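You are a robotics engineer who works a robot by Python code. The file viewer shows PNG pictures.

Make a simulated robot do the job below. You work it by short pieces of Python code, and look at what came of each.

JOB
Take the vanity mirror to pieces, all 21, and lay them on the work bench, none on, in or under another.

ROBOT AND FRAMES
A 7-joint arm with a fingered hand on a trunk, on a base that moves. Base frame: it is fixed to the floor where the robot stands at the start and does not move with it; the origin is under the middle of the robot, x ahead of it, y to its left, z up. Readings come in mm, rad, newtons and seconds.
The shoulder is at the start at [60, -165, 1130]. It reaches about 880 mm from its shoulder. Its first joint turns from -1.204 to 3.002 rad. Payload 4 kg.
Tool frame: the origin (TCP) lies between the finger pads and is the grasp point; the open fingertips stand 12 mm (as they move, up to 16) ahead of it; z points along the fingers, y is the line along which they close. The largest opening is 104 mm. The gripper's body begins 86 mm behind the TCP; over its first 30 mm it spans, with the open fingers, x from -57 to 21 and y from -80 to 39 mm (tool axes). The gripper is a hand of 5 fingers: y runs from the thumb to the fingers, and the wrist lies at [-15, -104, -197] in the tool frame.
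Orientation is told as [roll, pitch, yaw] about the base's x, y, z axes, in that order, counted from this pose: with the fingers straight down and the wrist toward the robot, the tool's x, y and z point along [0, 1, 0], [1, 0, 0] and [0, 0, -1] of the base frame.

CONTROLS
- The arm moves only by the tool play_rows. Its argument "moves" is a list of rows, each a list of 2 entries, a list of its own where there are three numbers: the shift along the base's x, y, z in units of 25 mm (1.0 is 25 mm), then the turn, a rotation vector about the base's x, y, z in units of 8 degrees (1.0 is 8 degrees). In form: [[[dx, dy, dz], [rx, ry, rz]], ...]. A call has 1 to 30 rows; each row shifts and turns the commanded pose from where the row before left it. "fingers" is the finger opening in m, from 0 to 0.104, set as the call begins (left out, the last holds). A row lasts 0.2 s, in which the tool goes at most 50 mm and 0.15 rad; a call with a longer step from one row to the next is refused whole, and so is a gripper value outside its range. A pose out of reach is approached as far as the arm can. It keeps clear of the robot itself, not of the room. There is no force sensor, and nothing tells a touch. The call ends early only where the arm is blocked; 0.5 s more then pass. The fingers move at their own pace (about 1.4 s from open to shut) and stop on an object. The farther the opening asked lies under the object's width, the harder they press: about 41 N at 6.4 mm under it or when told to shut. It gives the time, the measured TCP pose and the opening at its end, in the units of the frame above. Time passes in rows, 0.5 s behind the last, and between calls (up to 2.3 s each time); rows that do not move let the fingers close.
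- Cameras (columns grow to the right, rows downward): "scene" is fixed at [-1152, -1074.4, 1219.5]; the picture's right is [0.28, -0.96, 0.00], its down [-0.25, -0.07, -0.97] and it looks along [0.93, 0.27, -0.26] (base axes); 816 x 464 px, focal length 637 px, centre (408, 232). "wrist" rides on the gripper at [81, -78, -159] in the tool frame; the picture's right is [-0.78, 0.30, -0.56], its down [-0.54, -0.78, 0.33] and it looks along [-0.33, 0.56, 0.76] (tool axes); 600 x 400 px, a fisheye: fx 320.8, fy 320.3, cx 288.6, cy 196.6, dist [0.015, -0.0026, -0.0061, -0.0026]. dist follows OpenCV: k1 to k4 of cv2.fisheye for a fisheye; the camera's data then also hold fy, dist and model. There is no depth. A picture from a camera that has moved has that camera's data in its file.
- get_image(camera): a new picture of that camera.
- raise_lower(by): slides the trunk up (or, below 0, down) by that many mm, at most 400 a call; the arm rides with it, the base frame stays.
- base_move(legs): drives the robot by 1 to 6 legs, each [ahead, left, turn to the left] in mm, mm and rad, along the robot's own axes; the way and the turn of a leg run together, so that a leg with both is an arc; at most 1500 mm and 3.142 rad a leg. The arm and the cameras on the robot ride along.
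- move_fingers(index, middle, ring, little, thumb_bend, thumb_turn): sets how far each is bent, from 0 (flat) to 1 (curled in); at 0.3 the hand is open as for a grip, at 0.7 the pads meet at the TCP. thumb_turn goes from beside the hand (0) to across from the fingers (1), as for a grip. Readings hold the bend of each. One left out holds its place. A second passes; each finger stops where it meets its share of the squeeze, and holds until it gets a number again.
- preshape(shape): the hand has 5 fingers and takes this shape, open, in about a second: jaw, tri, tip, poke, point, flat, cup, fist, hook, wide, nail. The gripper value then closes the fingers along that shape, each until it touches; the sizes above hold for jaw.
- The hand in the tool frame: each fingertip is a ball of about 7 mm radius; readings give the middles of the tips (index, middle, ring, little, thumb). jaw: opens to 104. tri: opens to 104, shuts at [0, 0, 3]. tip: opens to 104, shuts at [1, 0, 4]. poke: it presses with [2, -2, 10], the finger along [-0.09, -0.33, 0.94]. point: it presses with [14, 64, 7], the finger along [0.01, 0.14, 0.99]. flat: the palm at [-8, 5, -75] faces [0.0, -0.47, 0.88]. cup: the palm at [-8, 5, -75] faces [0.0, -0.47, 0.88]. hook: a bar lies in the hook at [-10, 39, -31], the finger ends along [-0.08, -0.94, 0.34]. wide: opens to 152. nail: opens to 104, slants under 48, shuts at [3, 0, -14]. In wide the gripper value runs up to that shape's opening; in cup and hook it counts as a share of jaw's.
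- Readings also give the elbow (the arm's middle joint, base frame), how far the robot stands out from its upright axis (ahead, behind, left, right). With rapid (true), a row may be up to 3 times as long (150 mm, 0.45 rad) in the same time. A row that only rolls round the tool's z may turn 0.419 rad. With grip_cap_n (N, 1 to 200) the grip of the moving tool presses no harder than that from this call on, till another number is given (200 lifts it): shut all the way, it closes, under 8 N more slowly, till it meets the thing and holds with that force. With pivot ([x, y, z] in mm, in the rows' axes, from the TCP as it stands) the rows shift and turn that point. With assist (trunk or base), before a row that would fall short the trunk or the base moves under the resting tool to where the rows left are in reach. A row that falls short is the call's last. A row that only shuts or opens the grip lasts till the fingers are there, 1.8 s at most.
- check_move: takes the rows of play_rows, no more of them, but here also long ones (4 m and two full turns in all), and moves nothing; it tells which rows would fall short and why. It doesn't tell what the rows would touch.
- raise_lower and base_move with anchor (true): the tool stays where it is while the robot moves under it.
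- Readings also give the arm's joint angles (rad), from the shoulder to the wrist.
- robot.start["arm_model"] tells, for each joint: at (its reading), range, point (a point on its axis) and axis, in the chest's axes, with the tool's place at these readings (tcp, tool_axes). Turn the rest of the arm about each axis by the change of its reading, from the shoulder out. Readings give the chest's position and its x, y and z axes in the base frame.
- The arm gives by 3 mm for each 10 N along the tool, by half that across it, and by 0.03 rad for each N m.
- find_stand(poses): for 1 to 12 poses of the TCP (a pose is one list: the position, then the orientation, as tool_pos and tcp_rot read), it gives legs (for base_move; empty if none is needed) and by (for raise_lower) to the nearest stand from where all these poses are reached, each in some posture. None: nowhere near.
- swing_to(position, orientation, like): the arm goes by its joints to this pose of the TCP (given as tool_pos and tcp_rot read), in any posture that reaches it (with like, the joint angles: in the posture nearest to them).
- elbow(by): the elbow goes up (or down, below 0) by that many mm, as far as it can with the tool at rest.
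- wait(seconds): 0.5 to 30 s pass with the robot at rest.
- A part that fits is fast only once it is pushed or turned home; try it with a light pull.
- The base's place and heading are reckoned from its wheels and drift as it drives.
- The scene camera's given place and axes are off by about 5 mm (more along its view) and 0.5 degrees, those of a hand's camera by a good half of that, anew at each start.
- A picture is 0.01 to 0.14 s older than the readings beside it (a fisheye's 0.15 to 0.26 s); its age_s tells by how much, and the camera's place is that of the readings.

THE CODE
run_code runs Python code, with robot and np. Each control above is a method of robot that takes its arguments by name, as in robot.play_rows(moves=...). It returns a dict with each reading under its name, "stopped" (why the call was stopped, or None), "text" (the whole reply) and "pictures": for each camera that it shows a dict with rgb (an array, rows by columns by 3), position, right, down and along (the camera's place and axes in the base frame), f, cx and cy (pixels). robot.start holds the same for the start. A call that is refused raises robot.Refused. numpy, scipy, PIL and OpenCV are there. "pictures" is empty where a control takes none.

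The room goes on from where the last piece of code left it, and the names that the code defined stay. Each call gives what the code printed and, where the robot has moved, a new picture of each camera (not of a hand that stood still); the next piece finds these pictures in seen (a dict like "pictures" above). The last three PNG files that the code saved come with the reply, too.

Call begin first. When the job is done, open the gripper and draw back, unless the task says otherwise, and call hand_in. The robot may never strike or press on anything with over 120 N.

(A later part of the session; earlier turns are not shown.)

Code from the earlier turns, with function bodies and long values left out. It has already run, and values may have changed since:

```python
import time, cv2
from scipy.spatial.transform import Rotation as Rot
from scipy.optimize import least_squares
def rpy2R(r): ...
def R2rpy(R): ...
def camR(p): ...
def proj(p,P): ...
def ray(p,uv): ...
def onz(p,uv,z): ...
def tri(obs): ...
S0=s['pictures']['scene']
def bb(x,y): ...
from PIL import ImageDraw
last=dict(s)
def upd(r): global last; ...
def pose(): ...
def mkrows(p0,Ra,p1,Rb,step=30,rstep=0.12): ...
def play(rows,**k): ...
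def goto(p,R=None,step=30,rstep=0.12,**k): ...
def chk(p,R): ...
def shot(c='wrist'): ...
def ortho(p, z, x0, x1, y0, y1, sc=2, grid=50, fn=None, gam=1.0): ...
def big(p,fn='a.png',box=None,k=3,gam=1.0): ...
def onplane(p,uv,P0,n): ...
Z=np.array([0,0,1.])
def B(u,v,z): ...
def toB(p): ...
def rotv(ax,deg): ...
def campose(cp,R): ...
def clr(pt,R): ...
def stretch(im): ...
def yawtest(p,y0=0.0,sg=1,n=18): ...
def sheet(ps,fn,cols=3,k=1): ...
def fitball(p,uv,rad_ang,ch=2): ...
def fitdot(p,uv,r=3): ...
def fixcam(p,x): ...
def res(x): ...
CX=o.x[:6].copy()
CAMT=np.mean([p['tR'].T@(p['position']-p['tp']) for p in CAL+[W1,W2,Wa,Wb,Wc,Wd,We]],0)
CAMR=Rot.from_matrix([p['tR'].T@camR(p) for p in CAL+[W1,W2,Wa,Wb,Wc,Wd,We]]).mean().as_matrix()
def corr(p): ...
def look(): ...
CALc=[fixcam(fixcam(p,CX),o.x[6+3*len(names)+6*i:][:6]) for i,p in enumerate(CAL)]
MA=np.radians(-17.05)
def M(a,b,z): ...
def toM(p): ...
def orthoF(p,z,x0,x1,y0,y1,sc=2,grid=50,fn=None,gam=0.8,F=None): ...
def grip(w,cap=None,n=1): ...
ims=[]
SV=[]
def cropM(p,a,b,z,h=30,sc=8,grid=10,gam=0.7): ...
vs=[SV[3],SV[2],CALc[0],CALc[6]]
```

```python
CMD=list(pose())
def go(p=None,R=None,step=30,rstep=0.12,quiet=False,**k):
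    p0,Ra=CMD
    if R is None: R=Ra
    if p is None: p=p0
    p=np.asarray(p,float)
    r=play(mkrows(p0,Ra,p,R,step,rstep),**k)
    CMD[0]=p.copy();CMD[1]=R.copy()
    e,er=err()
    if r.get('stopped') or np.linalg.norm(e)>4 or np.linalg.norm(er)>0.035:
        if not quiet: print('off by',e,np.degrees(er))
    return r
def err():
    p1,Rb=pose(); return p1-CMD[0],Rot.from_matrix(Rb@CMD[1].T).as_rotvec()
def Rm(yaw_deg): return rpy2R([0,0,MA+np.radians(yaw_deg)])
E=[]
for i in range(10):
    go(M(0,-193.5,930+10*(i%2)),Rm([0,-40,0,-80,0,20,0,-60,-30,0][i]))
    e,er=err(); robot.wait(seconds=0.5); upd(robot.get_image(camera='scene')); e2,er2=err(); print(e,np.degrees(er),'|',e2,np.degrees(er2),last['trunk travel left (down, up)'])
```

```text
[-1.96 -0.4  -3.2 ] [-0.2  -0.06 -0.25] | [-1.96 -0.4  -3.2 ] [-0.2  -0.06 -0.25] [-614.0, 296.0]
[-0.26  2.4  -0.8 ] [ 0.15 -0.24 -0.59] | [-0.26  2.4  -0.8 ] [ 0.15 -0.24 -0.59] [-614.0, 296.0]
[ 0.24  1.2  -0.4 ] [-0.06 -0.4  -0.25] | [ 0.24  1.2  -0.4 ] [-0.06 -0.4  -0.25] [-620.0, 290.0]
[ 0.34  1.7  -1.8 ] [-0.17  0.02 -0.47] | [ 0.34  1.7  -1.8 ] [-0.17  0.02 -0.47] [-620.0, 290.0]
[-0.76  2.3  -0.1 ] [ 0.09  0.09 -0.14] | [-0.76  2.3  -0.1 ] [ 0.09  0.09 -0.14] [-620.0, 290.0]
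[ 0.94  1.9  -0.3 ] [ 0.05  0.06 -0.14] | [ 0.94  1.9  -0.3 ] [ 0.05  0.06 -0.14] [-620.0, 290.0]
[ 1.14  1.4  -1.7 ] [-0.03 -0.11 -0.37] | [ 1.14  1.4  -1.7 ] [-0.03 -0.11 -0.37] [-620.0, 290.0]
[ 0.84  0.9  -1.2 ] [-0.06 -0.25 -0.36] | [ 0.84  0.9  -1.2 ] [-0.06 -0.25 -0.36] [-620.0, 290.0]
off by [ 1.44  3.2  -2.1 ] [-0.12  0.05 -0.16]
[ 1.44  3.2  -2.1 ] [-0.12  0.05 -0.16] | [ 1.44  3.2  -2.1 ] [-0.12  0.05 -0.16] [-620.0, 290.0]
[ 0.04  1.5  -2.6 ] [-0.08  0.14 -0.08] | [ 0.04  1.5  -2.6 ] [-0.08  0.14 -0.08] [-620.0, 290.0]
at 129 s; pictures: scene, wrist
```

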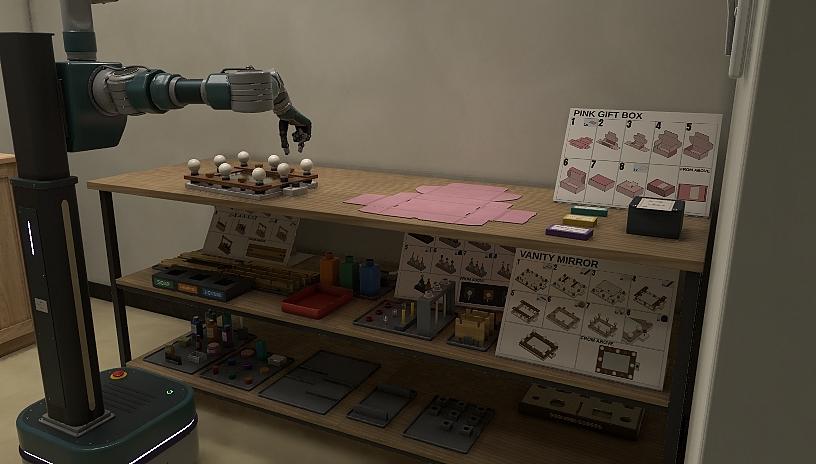

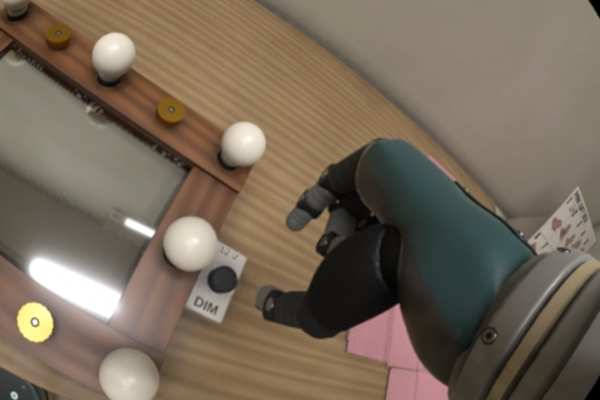

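```python
CMD[0]=CMD[0]+np.array([0.2,1.6,-1.4]); CMD[1]=Rot.from_rotvec(np.radians([-.04,-.07,-.28])).as_matrix()@CMD[1]
def corr(p,usecmd=True):
    q=dict(p); ps=[p['position'],p['tp']+p['tR']@CAMT]; Rs=[camR(p),p['tR']@CAMR]; w=[1,1]
    if usecmd and np.linalg.norm(p['tp']-CMD[0])<4:
        ps.append(CMD[0]+CMD[1]@CAMT); Rs.append(CMD[1]@CAMR); w.append(1.5)
    q['position']=np.average(ps,0,w); Rn=Rot.from_matrix(Rs).mean(w).as_matrix(); q['right'],q['down'],q['along']=Rn.T
    q['tR']=Rn@CAMR.T; q['tp']=q['position']-q['tR']@CAMT; q['tips']=np.array(last['fingertips'])
    return fixcam(q,CX)
def near(p,k=3,box=(180,140,380,340),gam=0.6,marks=()):
    im=big(p,None,box,k,gam); d=ImageDraw.Draw(im)
    for X in marks:
        q=(proj(p,X)[0]+.5-box[:2])*k; d.line([q[0]-6,q[1],q[0]+6,q[1]],fill='red'); d.line([q[0],q[1]-6,q[0],q[1]+6],fill='red')
    return im
def st(): print('tcp',toM(pose()[0]),'err',err()[0],'open',last['opening'],'tips',last['fingertips'][0],last['fingertips'][1],last['fingertips'][4])
go(M(-0.5,-193.5,865),Rm(0),fingers=0.042); a=look()
go(M(-0.5,-193.5,833.5),step=8); b=look(); st()
sheet([near(a,marks=[M(-.5,-193.5,836)]),near(b,marks=[M(-.5,-193.5,836)])],'a.png',2)
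```

```text
tcp [   1.04 -192.35  836.  ] err [1.81 0.65 2.5 ] open 41.6 tips [0.1, 27.7, 4.0] [-9.2, -3.7, -47.4] [0.0, -29.5, 2.2]
at 132 s; pictures: scene, wrist, a.png
```

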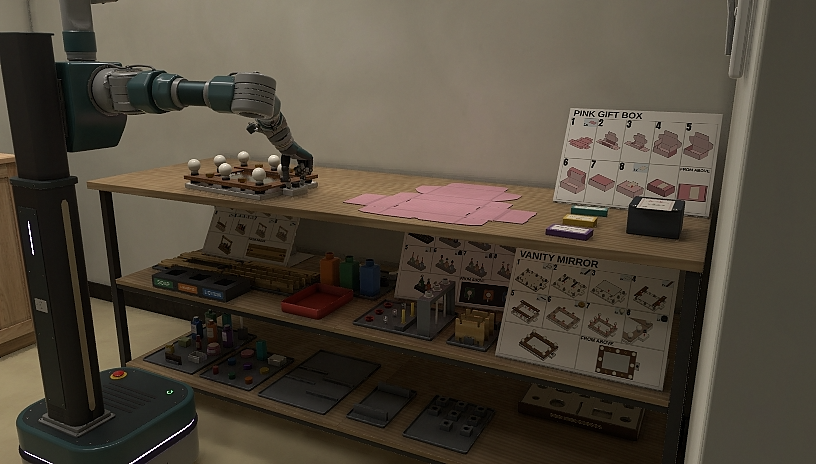

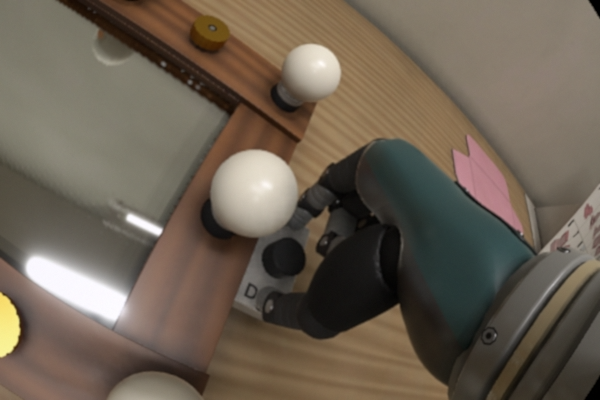

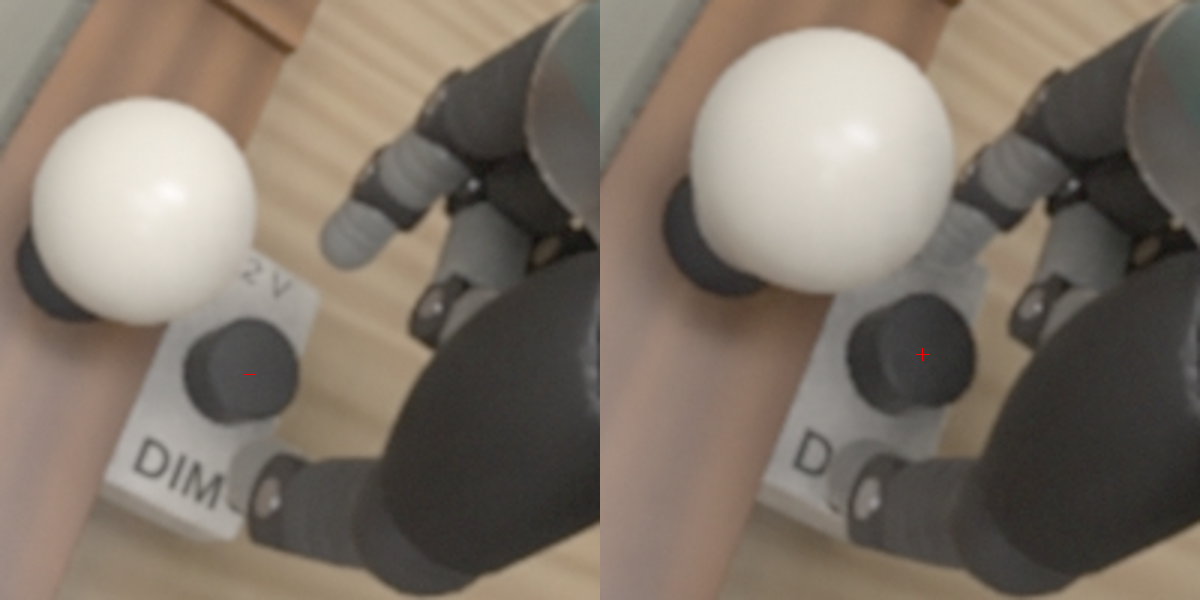

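```python
def rel(dz=0,d=(0,0,0),**k): return go(CMD[0]+np.array(d,float)+Z*dz,**k)
rel(-1)
grip(0,15); grip(0,15,3); a=look(); st()
rel(3,step=1); b=look(); st()
rel(4,step=1); c=look(); st()
sheet([near(a),near(b),near(c)],'a.png',3)
```

```text
tcp [   2.62 -192.7   837.6 ] err [ 3.21 -0.15  5.1 ] open 15.4 tips [-0.2, 13.0, 3.8] [-8.8, -3.7, -52.4] [1.1, -19.8, 2.7]
tcp [   1.11 -192.22  837.2 ] err [1.91 0.75 1.7 ] open 14.6 tips [2.1, 12.9, 4.4] [-8.2, -2.6, -57.5] [1.0, -19.1, 2.7]
tcp [   0.6  -192.27  837.5 ] err [ 1.41  0.85 -2.  ] open 14.2 tips [0.7, 14.4, 5.2] [-8.2, -2.6, -57.5] [0.5, -18.2, 3.3]
at 137 s; pictures: scene, wrist, a.png
```

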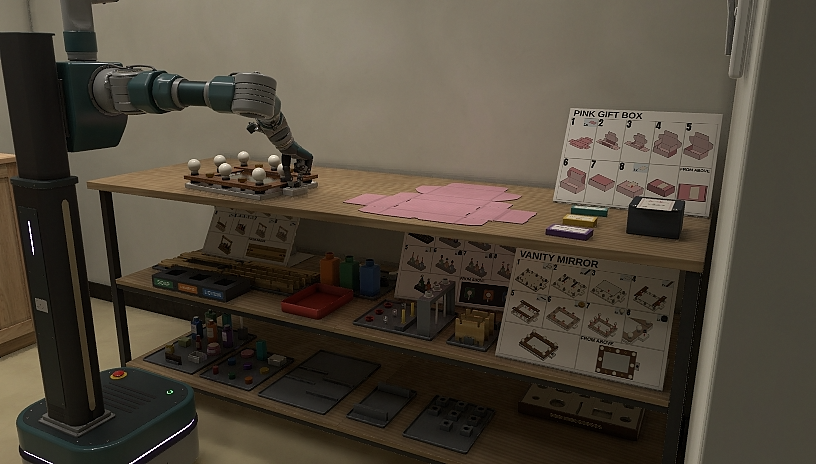

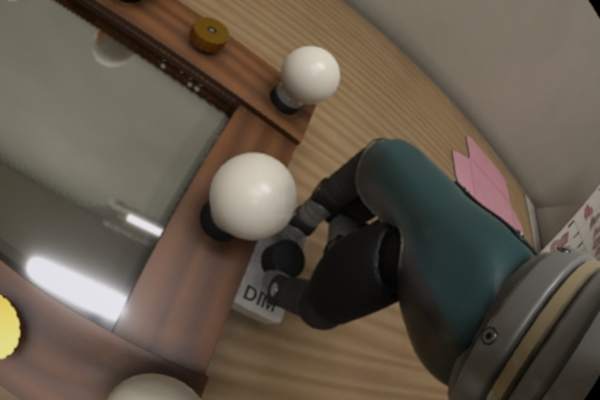

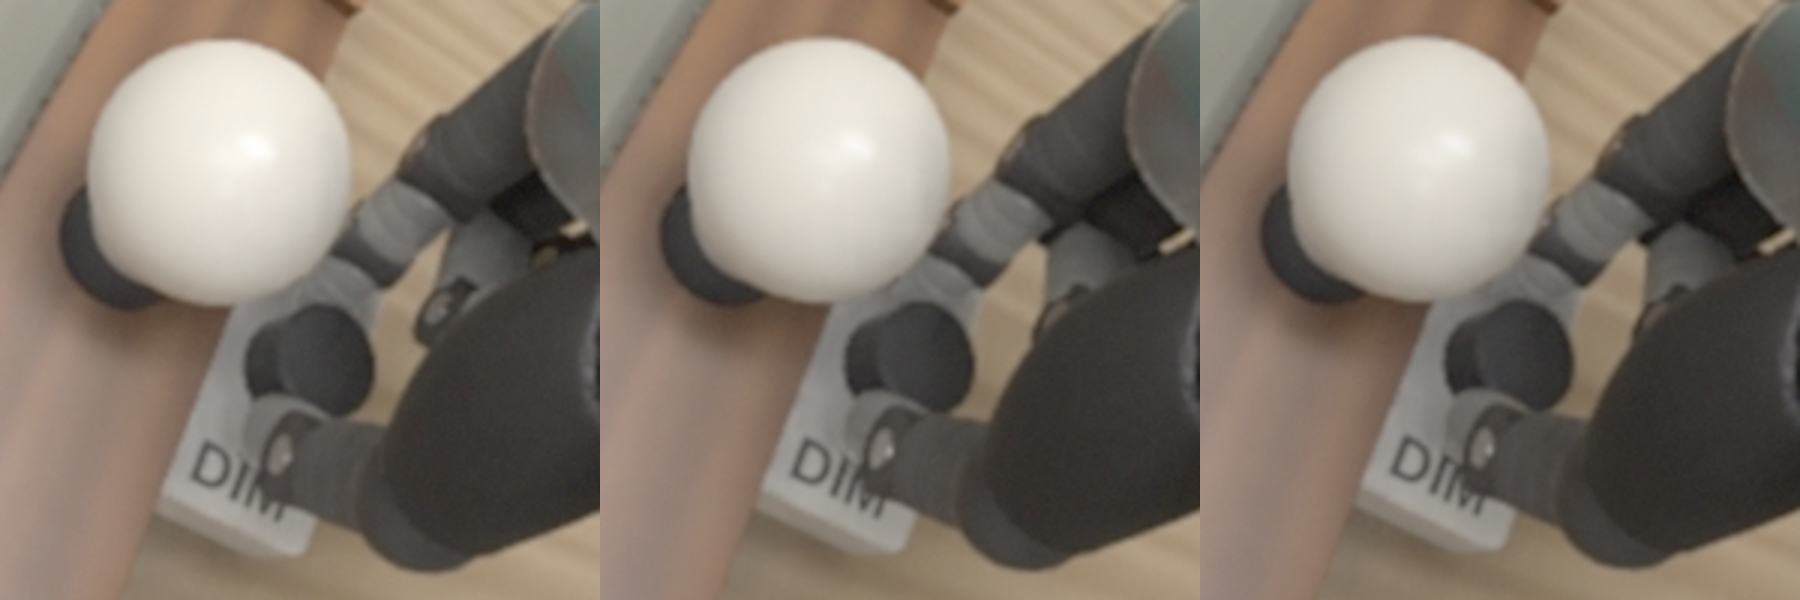

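```python
def scn(box=(230,140,350,210),k=6,gam=0.7):
    return big(shot('scene'),None,box,k,gam)
ims=[];ss=[]
for i in range(3):
    rel(2,step=1); a=look(); st(); ims.append(near(a)); ss.append(scn(k=5))
sheet(ims,'a.png',3); sheet(ss,'b.png',3)
```

```text
tcp [   0.87 -191.77  838.2 ] err [ 1.81  1.25 -3.3 ] open 13.8 tips [0.7, 14.4, 5.2] [-8.2, -2.6, -57.5] [0.5, -18.2, 3.3]
tcp [  -0.93 -193.06  842.8 ] err [-0.29  0.55 -0.7 ] open 13.7 tips [0.7, 14.4, 5.2] [-8.2, -2.6, -57.5] [0.5, -18.2, 3.3]
tcp [   1.14 -192.32  845.9 ] err [1.91 0.65 0.4 ] open 13.7 tips [0.7, 14.4, 5.2] [-8.2, -2.6, -57.5] [0.5, -18.2, 3.3]
at 141 s; pictures: scene, wrist, a.png, b.png
```

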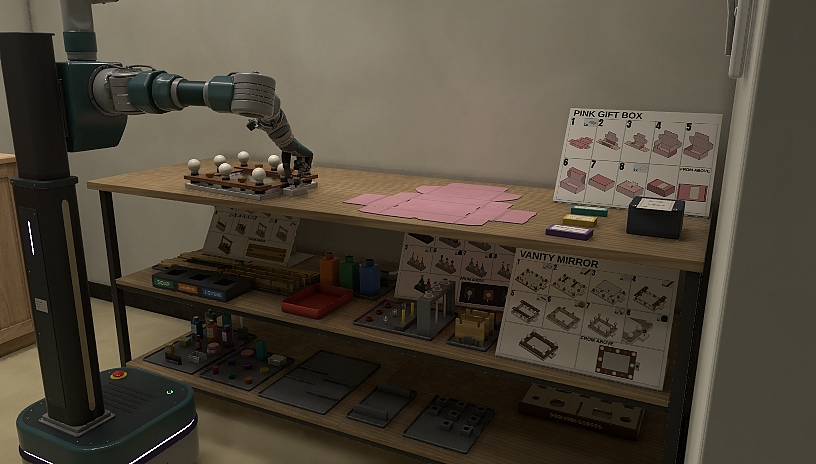

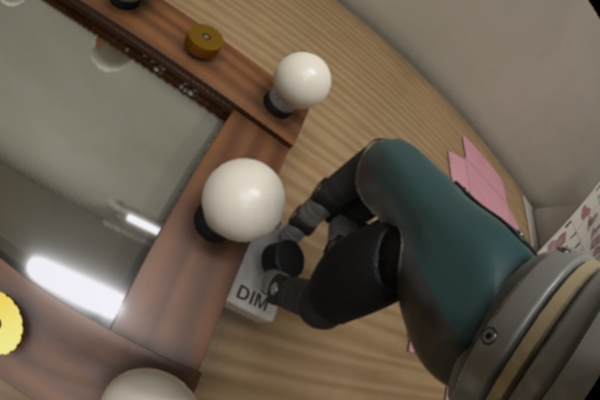

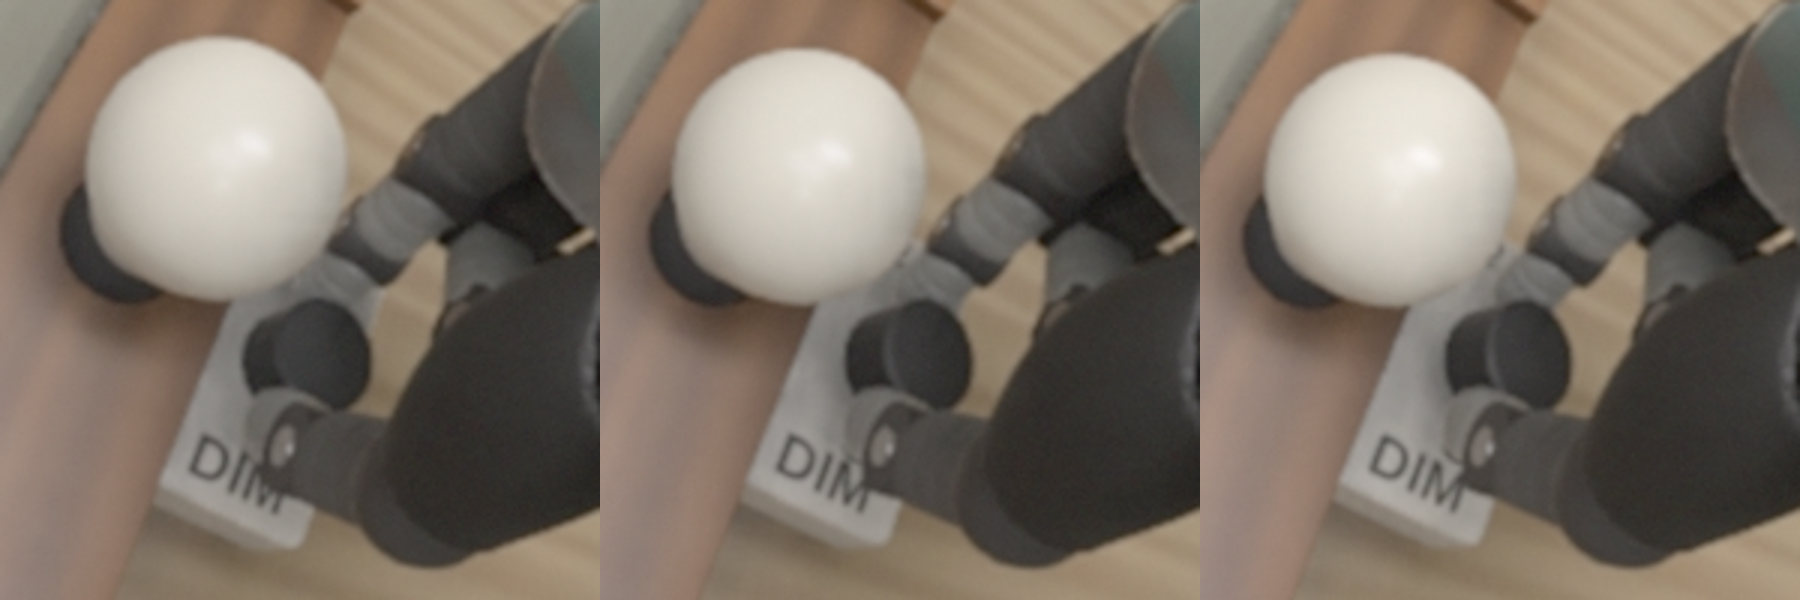

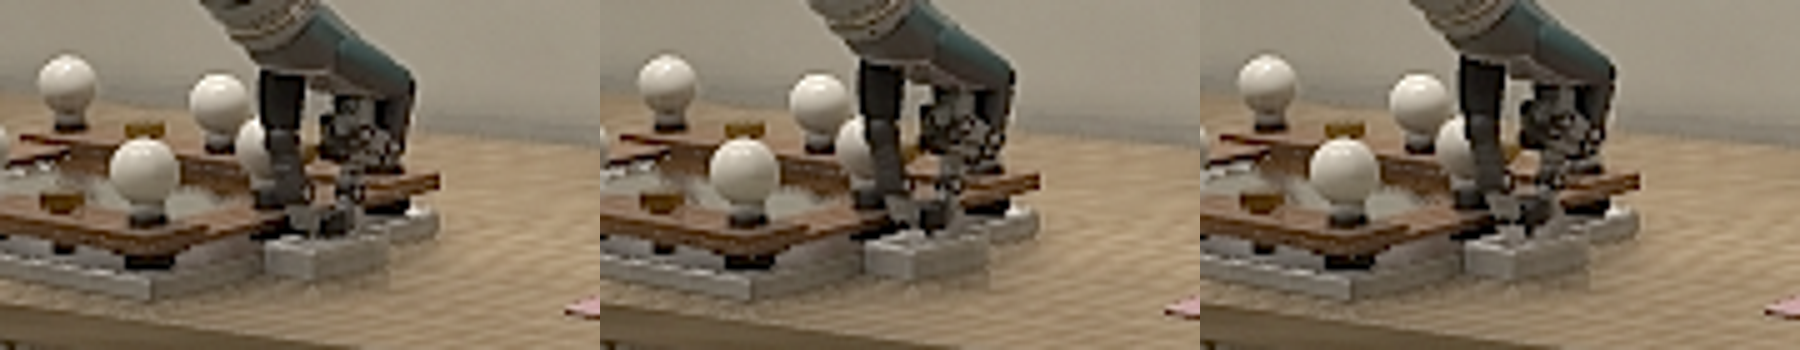

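```python
rel(12,step=3); rel(45,step=12); a=look(); st()
go(B(560,-215,880)); go(B(560,-215,826),step=10)
for z in (823,821,819,817,815,813):
    go(B(560,-215,z),step=1,quiet=True); print(z,err()[0],last['fingertips'][0],last['fingertips'][4])
    if err()[0][2]>3: break
b=look(); sheet([near(a),near(b)],'a.png',2)
```

```text
tcp [  -1.3 -193.9  903. ] err [-0.89 -0.15  0.5 ] open 17.0 tips [-0.3, 13.5, 4.3] [-8.5, -2.4, -59.3] [1.2, -20.1, 2.9]
823 [1.9  0.47 1.6 ] [-0.3, 13.5, 4.3] [1.2, -20.1, 2.9]
821 [0.9  1.27 0.  ] [-0.3, 13.5, 4.3] [1.2, -20.1, 2.9]
819 [ 1.2   0.37 -1.6 ] [-0.3, 13.5, 4.3] [1.2, -20.1, 2.9]
817 [0.6  0.47 0.4 ] [-0.3, 13.5, 4.3] [1.2, -20.1, 2.9]
815 [0.1  0.27 0.2 ] [-0.3, 13.5, 4.3] [1.2, -20.1, 2.9]
813 [ 0.5   0.67 -0.1 ] [-0.3, 13.5, 4.3] [1.2, -20.1, 2.9]
at 152 s; pictures: scene, wrist, a.png
```

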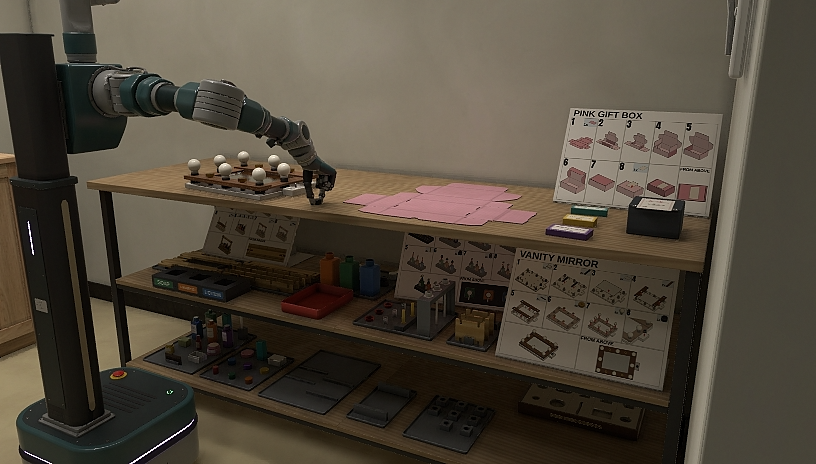

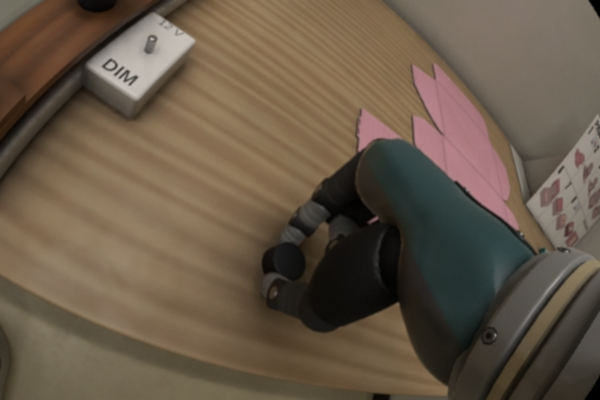

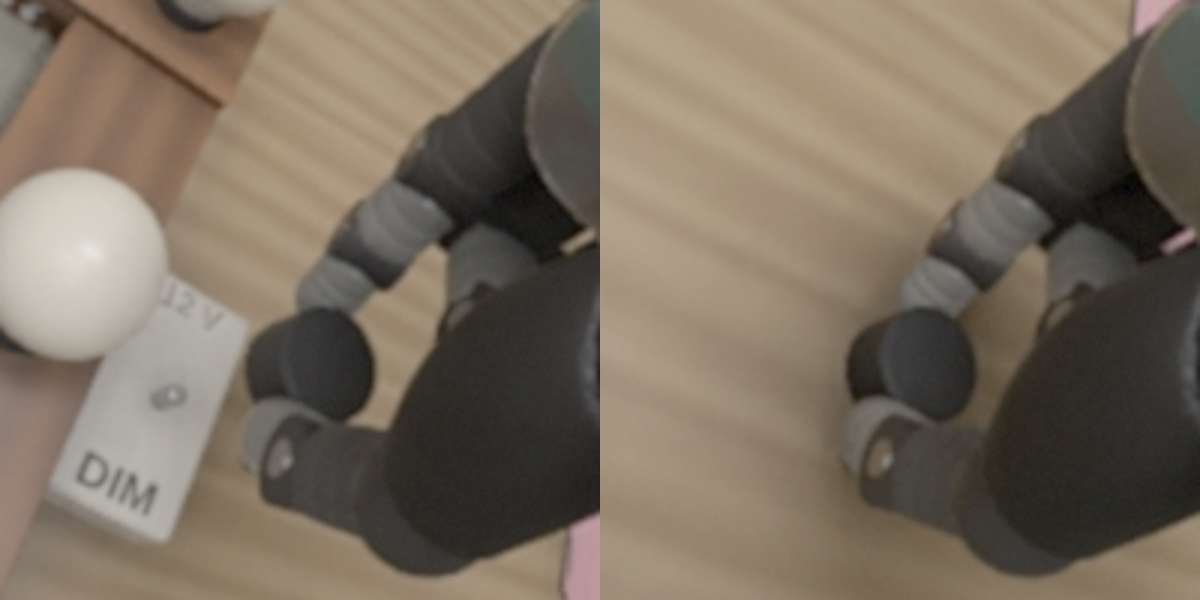

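```python
HM=np.ones((400,600),np.uint8)*255
cv2.fillPoly(HM,[np.array([(225,400),(225,190),(300,135),(380,120),(480,170),(600,230),(600,400)])],0)
def gray(p): return cv2.cvtColor(p['rgb'],cv2.COLOR_RGB2GRAY)
def flowmove(a,b,z=800,mask=None):
    ga,gb=[cv2.GaussianBlur(gray(p),(0,0),1.0) for p in(a,b)]
    f=cv2.goodFeaturesToTrack(ga,200,0.01,10,mask=HM if mask is None else mask,blockSize=7)
    g,ok,_=cv2.calcOpticalFlowPyrLK(ga,gb,f,None,winSize=(21,21),maxLevel=2)
    f=f[ok[:,0]>0,0];g=g[ok[:,0]>0,0]
    X=np.array([onz(a,u,z) for u in f]); good=np.array([ray(a,u)[2]<-0.25 for u in f]); X=X[good];g=g[good]
    Ra=camR(a)
    def rs(x):
        q=dict(a); Rr=Rot.from_rotvec(x[3:]).as_matrix(); q['position']=a['tp']+Rr@(a['position']-a['tp'])+x[:3]; q['right'],q['down'],q['along']=(Rr@Ra).T
        return np.r_[(proj(q,X)-g).ravel()/0.3,x[3:]/0.01]
    o=least_squares(rs,np.zeros(6),loss='cauchy',x_scale=[1,1,1,.005,.005,.005])
    return o.x[:3],np.degrees(o.x[3:])
a=look()
for z in (812,811,810,809,808,807):
    go(B(560,-215,z),step=1,quiet=True); b=look(); m=flowmove(a,b); a=b; print(z,err()[0],m)
    if m[0][2]>-0.4: break
```

```text
812 [-0.4  -0.53  0.8 ] (array([-0.26, -0.27,  1.51]), array([-0.17,  0.21, -0.16]))
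at 154 s; pictures: scene, wrist
```

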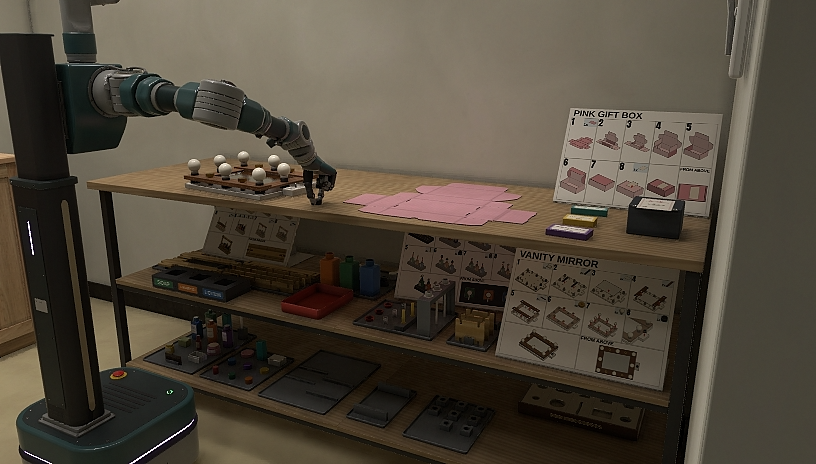

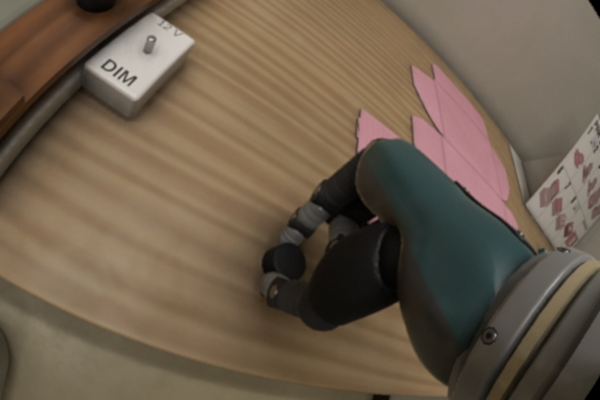

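```python
a0=a
for z in (811,809.5,808):
    go(B(560,-215,z),step=1,quiet=True); b=look(); m=flowmove(a0,b); print(z,err()[0],m,last['fingertips'][0],last['fingertips'][4])
near(b).save('a.png')
```

```text
811 [-0.1   1.57  2.7 ] (array([-0.07,  1.67,  0.1 ]), array([-0.14,  0.19, -0.17])) [2.8, 10.9, 3.4] [1.8, -19.8, 2.8]
809.5 [1.2  2.27 1.8 ] (array([ 0.53,  1.89, -0.04]), array([-0.12,  0.12, -0.11])) [0.7, 10.3, 4.3] [3.3, -19.6, 2.6]
808 [1.1  2.37 3.3 ] (array([0.33, 1.62, 0.02]), array([-0.02, -0.1 , -0.  ])) [0.7, 10.3, 4.3] [3.3, -19.6, 2.6]
at 157 s; pictures: scene, wrist, a.png
```

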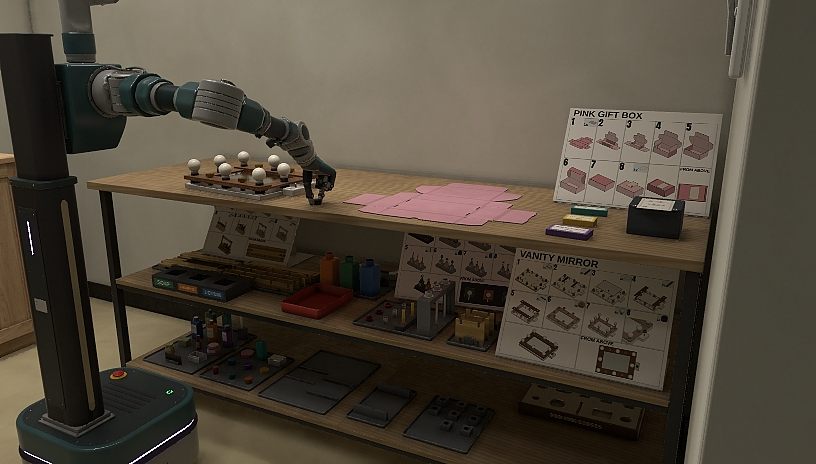

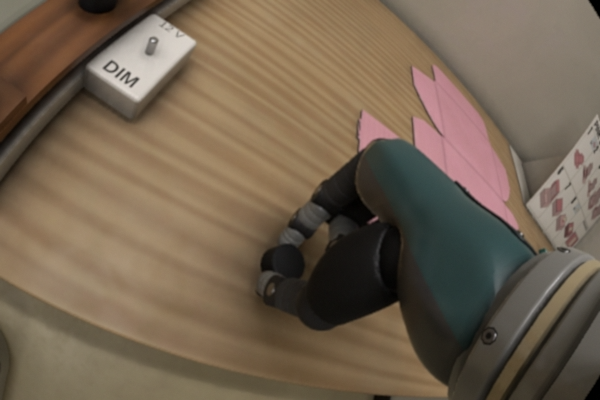

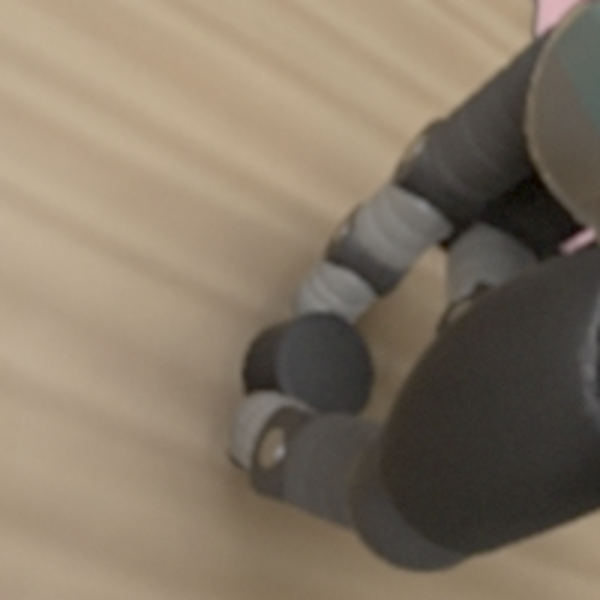

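```python
go(B(560,-215,812.5),step=1.5); grip(40); grip(40,n=2)
rel(15,step=5); rel(100); a=look()
upd(robot.preshape(shape='tri')); grip(60)
go(M(-106,-147,930),Rm(-40)); b=look()
def ballat(p,X,rad=19.8):
    dist=np.linalg.norm(X-p['position']); c,ang,e=fitball(p,proj(p,X)[0],np.arcsin(rad/dist))
    return c,toM(onz(p,c,X[2])),np.sin(ang)*dist,e
print(ballat(b,M(-106,-147,873.5)))
sheet([a,b],'a.png',2,1.4)
```

```text
(array([244.76, 270.81]), array([-106.32, -147.39,  873.5 ]), np.float64(20.413156553179746), np.float64(0.12969532531891037))
at 167 s; pictures: scene, wrist, a.png
```

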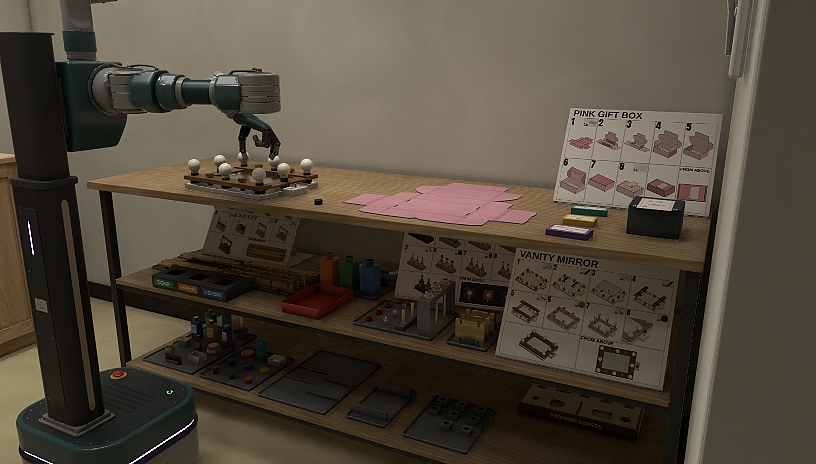

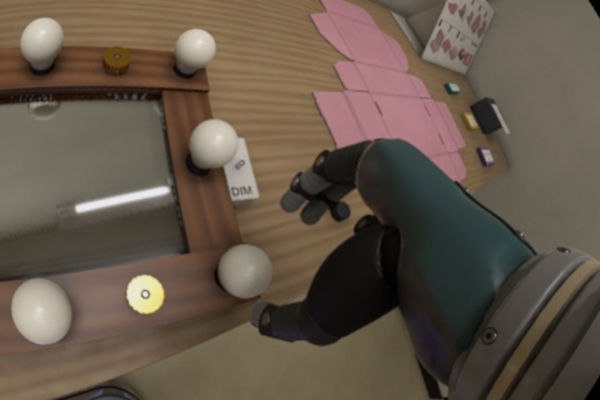

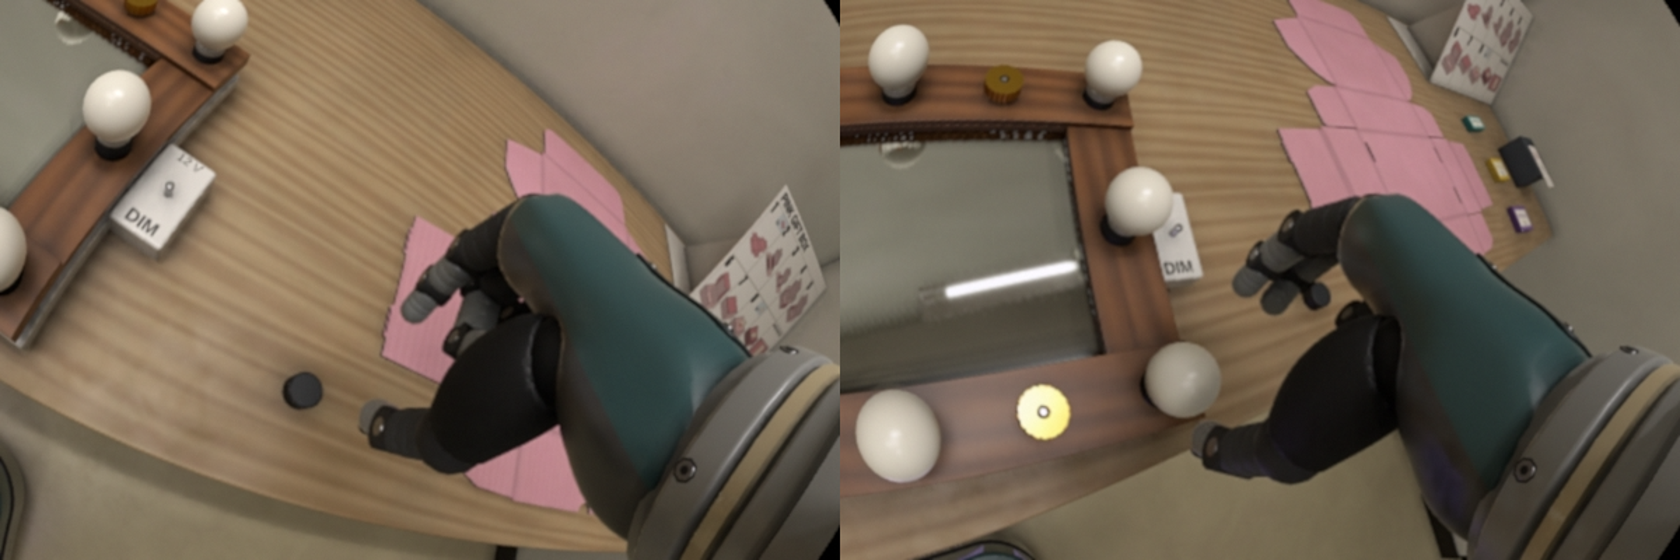

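```python
import re
def chkpath(way):
    p0,Ra=CMD; rows=[]; idx=[]
    for p,R in way:
        rr=mkrows(p0,Ra,p,R,100,0.27); rows+=rr; idx+=[len(idx) and idx[-1]+len(rr) or len(rr)]; p0,Ra=np.asarray(p,float),R
    t=robot.check_move(moves=rows)['text'].split('\nfingertips')[0]
    return t,idx
BP={'NL':(-106,147),'NM':(-106,0),'NR':(-106,-147),'ML':(0,147),'MR':(0,-147),'FL':(106,147),'FM':(106,0),'FR':(106,-147)}
for k,(a_,b_) in BP.items():
    p=M(a_,b_,877); t,idx=chkpath([(p,Rm(-40)),(p,Rm(-100)),(p,Rm(35)),(p,Rm(-100))]); print(k,idx,t[:170])
```

```text
NL [3, 7, 16, 25] every row is in reach
NM [2, 6, 15, 24] every row is in reach
NR [1, 5, 14, 23] every row is in reach
ML [4, 8, 17, 26] every row is in reach
MR [2, 6, 15, 24] every row is in reach
FL [4, 8, 17, 26] every row is in reach
FM [3, 7, 16, 25] every row is in reach
FR [3, 7, 16, 25] would fall short: row 16 (row 16: joint 7 at its end (1 is at the shoulder); short by 1.0 mm and 0.14 rad; another posture of the arm reaches the last pose; with assist t
at 167 s; pictures: scene, wrist
```

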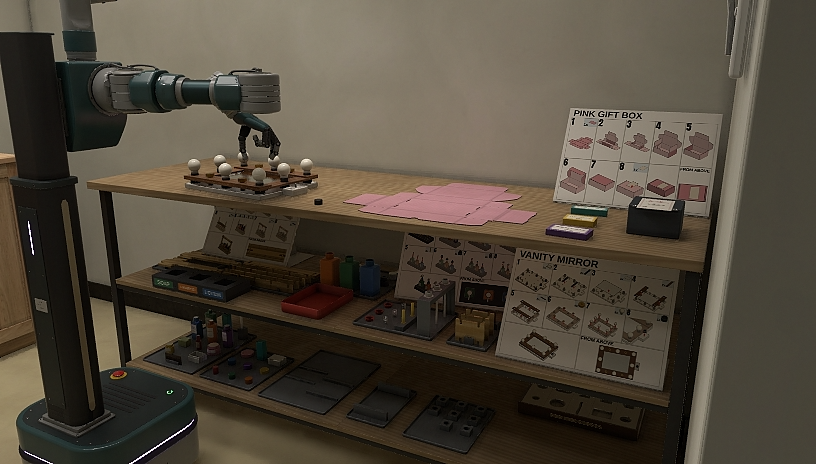

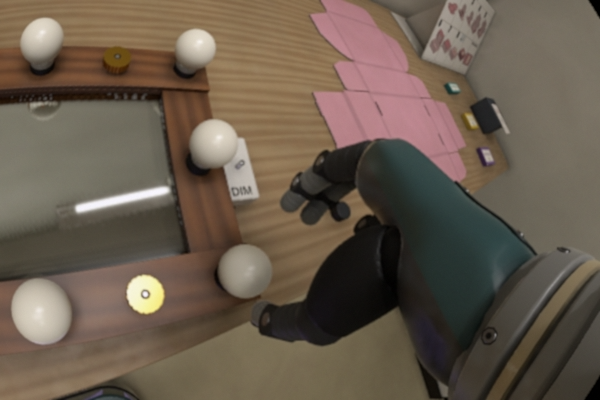

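```python
go(M(-106,-147,915),Rm(-100)); go(M(-106,-147,877),step=10); a=look(); st()
grip(0,10); grip(0,10,2); b=look(); st()
go(None,Rm(-70),rstep=0.07); c=look(); st(); print(np.degrees(err()[1]))
sheet([near(a),near(b),near(c)],'a.png',3)
```

```text
tcp [-105.88 -146.9   875.7 ] err [ 0.14  0.06 -1.3 ] open 59.7 tips [8.3, 37.0, 3.6] [-8.5, 36.7, 4.5] [0.2, -38.0, 2.5]
tcp [-106.01 -147.15  875.7 ] err [-0.06 -0.14 -1.3 ] open 33.1 tips [9.3, 22.9, 4.3] [-9.0, 23.0, 4.2] [0.6, -24.8, 3.2]
tcp [-103.76 -146.98  875.8 ] err [ 2.14 -0.64 -1.2 ] open 32.9 tips [8.9, 21.5, 4.4] [-9.0, 23.0, 4.2] [0.6, -25.2, 2.2]
[-0.17  0.05 -0.15]
at 177 s; pictures: scene, wrist, a.png
```

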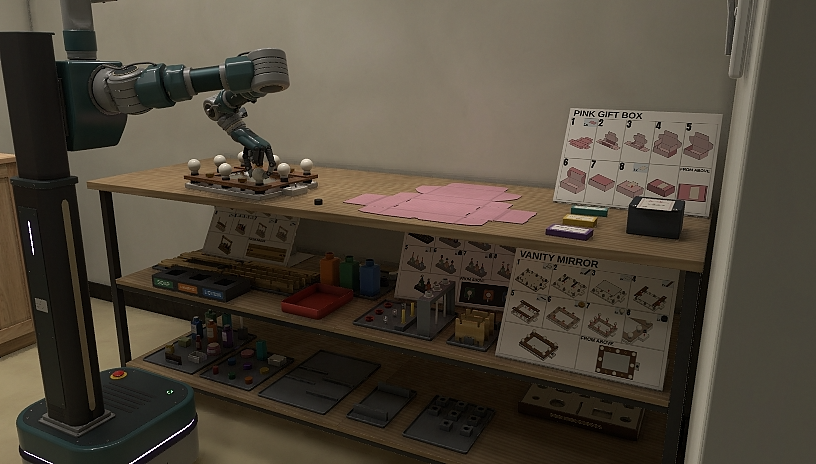

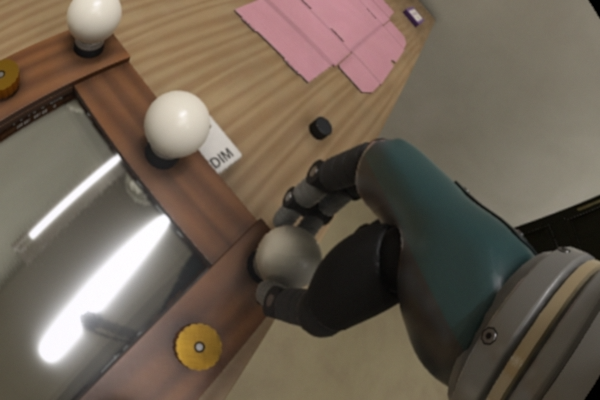

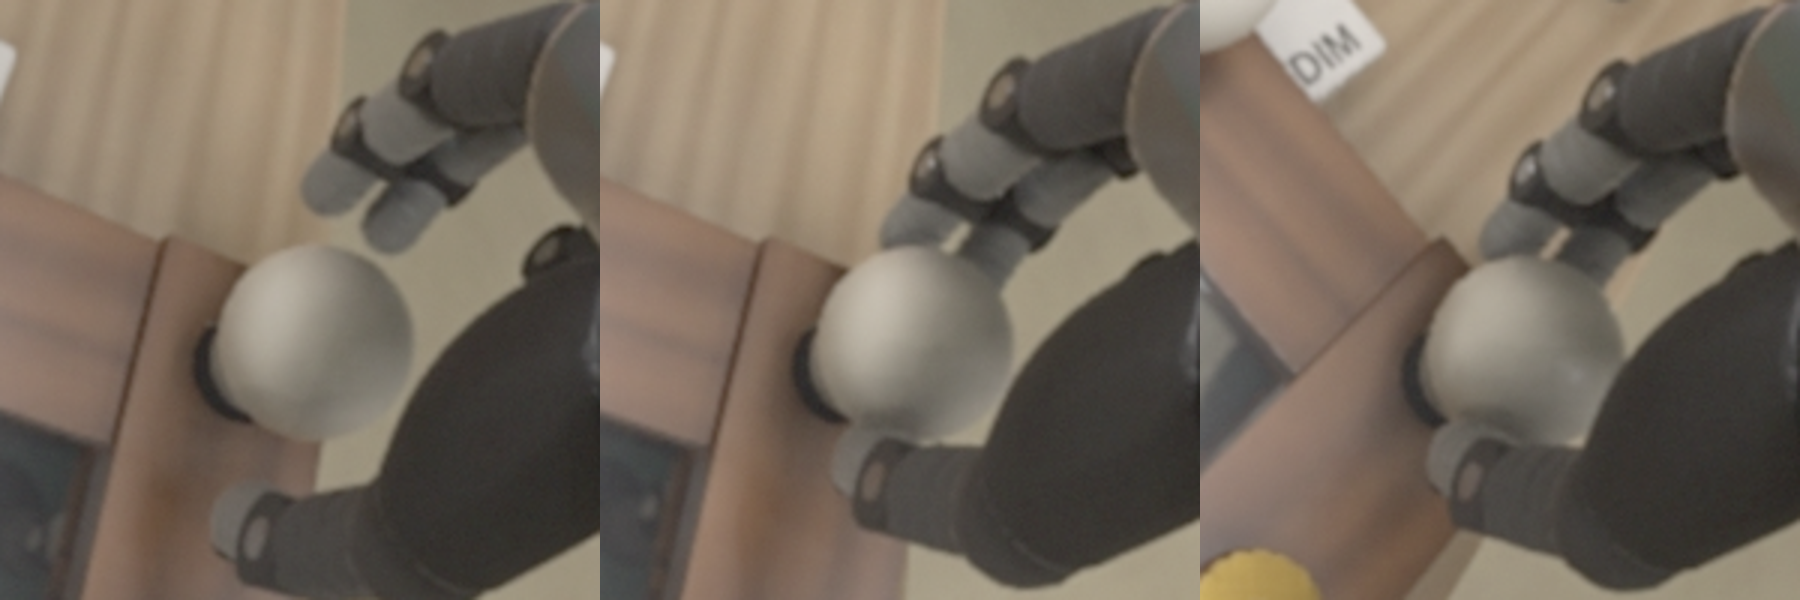

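```python
go(CMD[0]+Z*0.5,Rm(20),rstep=0.1); c=look(); st()
grip(60); grip(60,n=2); d=look()
go(M(-106,-147,930),step=12); go(None,Rm(-40)); e=look()
for k in ('NR','NM','MR','FR','FM'): print(k,ballat(e,M(*BP[k],873.5)))
Sx=shot('scene')
sheet([near(c),near(d)],'a.png',3)
sheet([big(S0,None,(180,145,325,205),10,.7),big(Sx,None,(180,145,325,205),10,.7)],'b.png',1)
```

```text
tcp [-105.81 -146.46  876.2 ] err [ 0.34  0.46 -1.3 ] open 31.2 tips [8.5, 22.2, 4.6] [-9.3, 23.0, 4.2] [-1.4, -25.8, 2.7]
off by [ 1.74 -0.84  0.2 ] [ 0.24  0.18 29.78]
NR (array([244.85, 271.73]), array([-104.46, -150.65,  873.5 ]), np.float64(20.26527256850129), np.float64(0.13024327679301617))
NM (array([ 46.72, 244.51]), array([-105.15,   -7.18,  873.5 ]), np.float64(22.739282915112355), np.float64(3.2987299579982077))
MR (array([242.52, 150.21]), array([  -0.37, -145.62,  873.5 ]), np.float64(20.802432964106078), np.float64(3.2708426214224895))
FR (array([250.36,  67.2 ]), array([ 102.67, -148.79,  873.5 ]), np.float64(19.26629640296117), np.float64(1.6254630759834077))
FM (array([114.53,  19.21]), array([106.11,  -1.33, 873.5 ]), np.float64(18.681461739567727), np.float64(1.7225373528290344))
at 188 s; pictures: scene, wrist, a.png, b.png
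```

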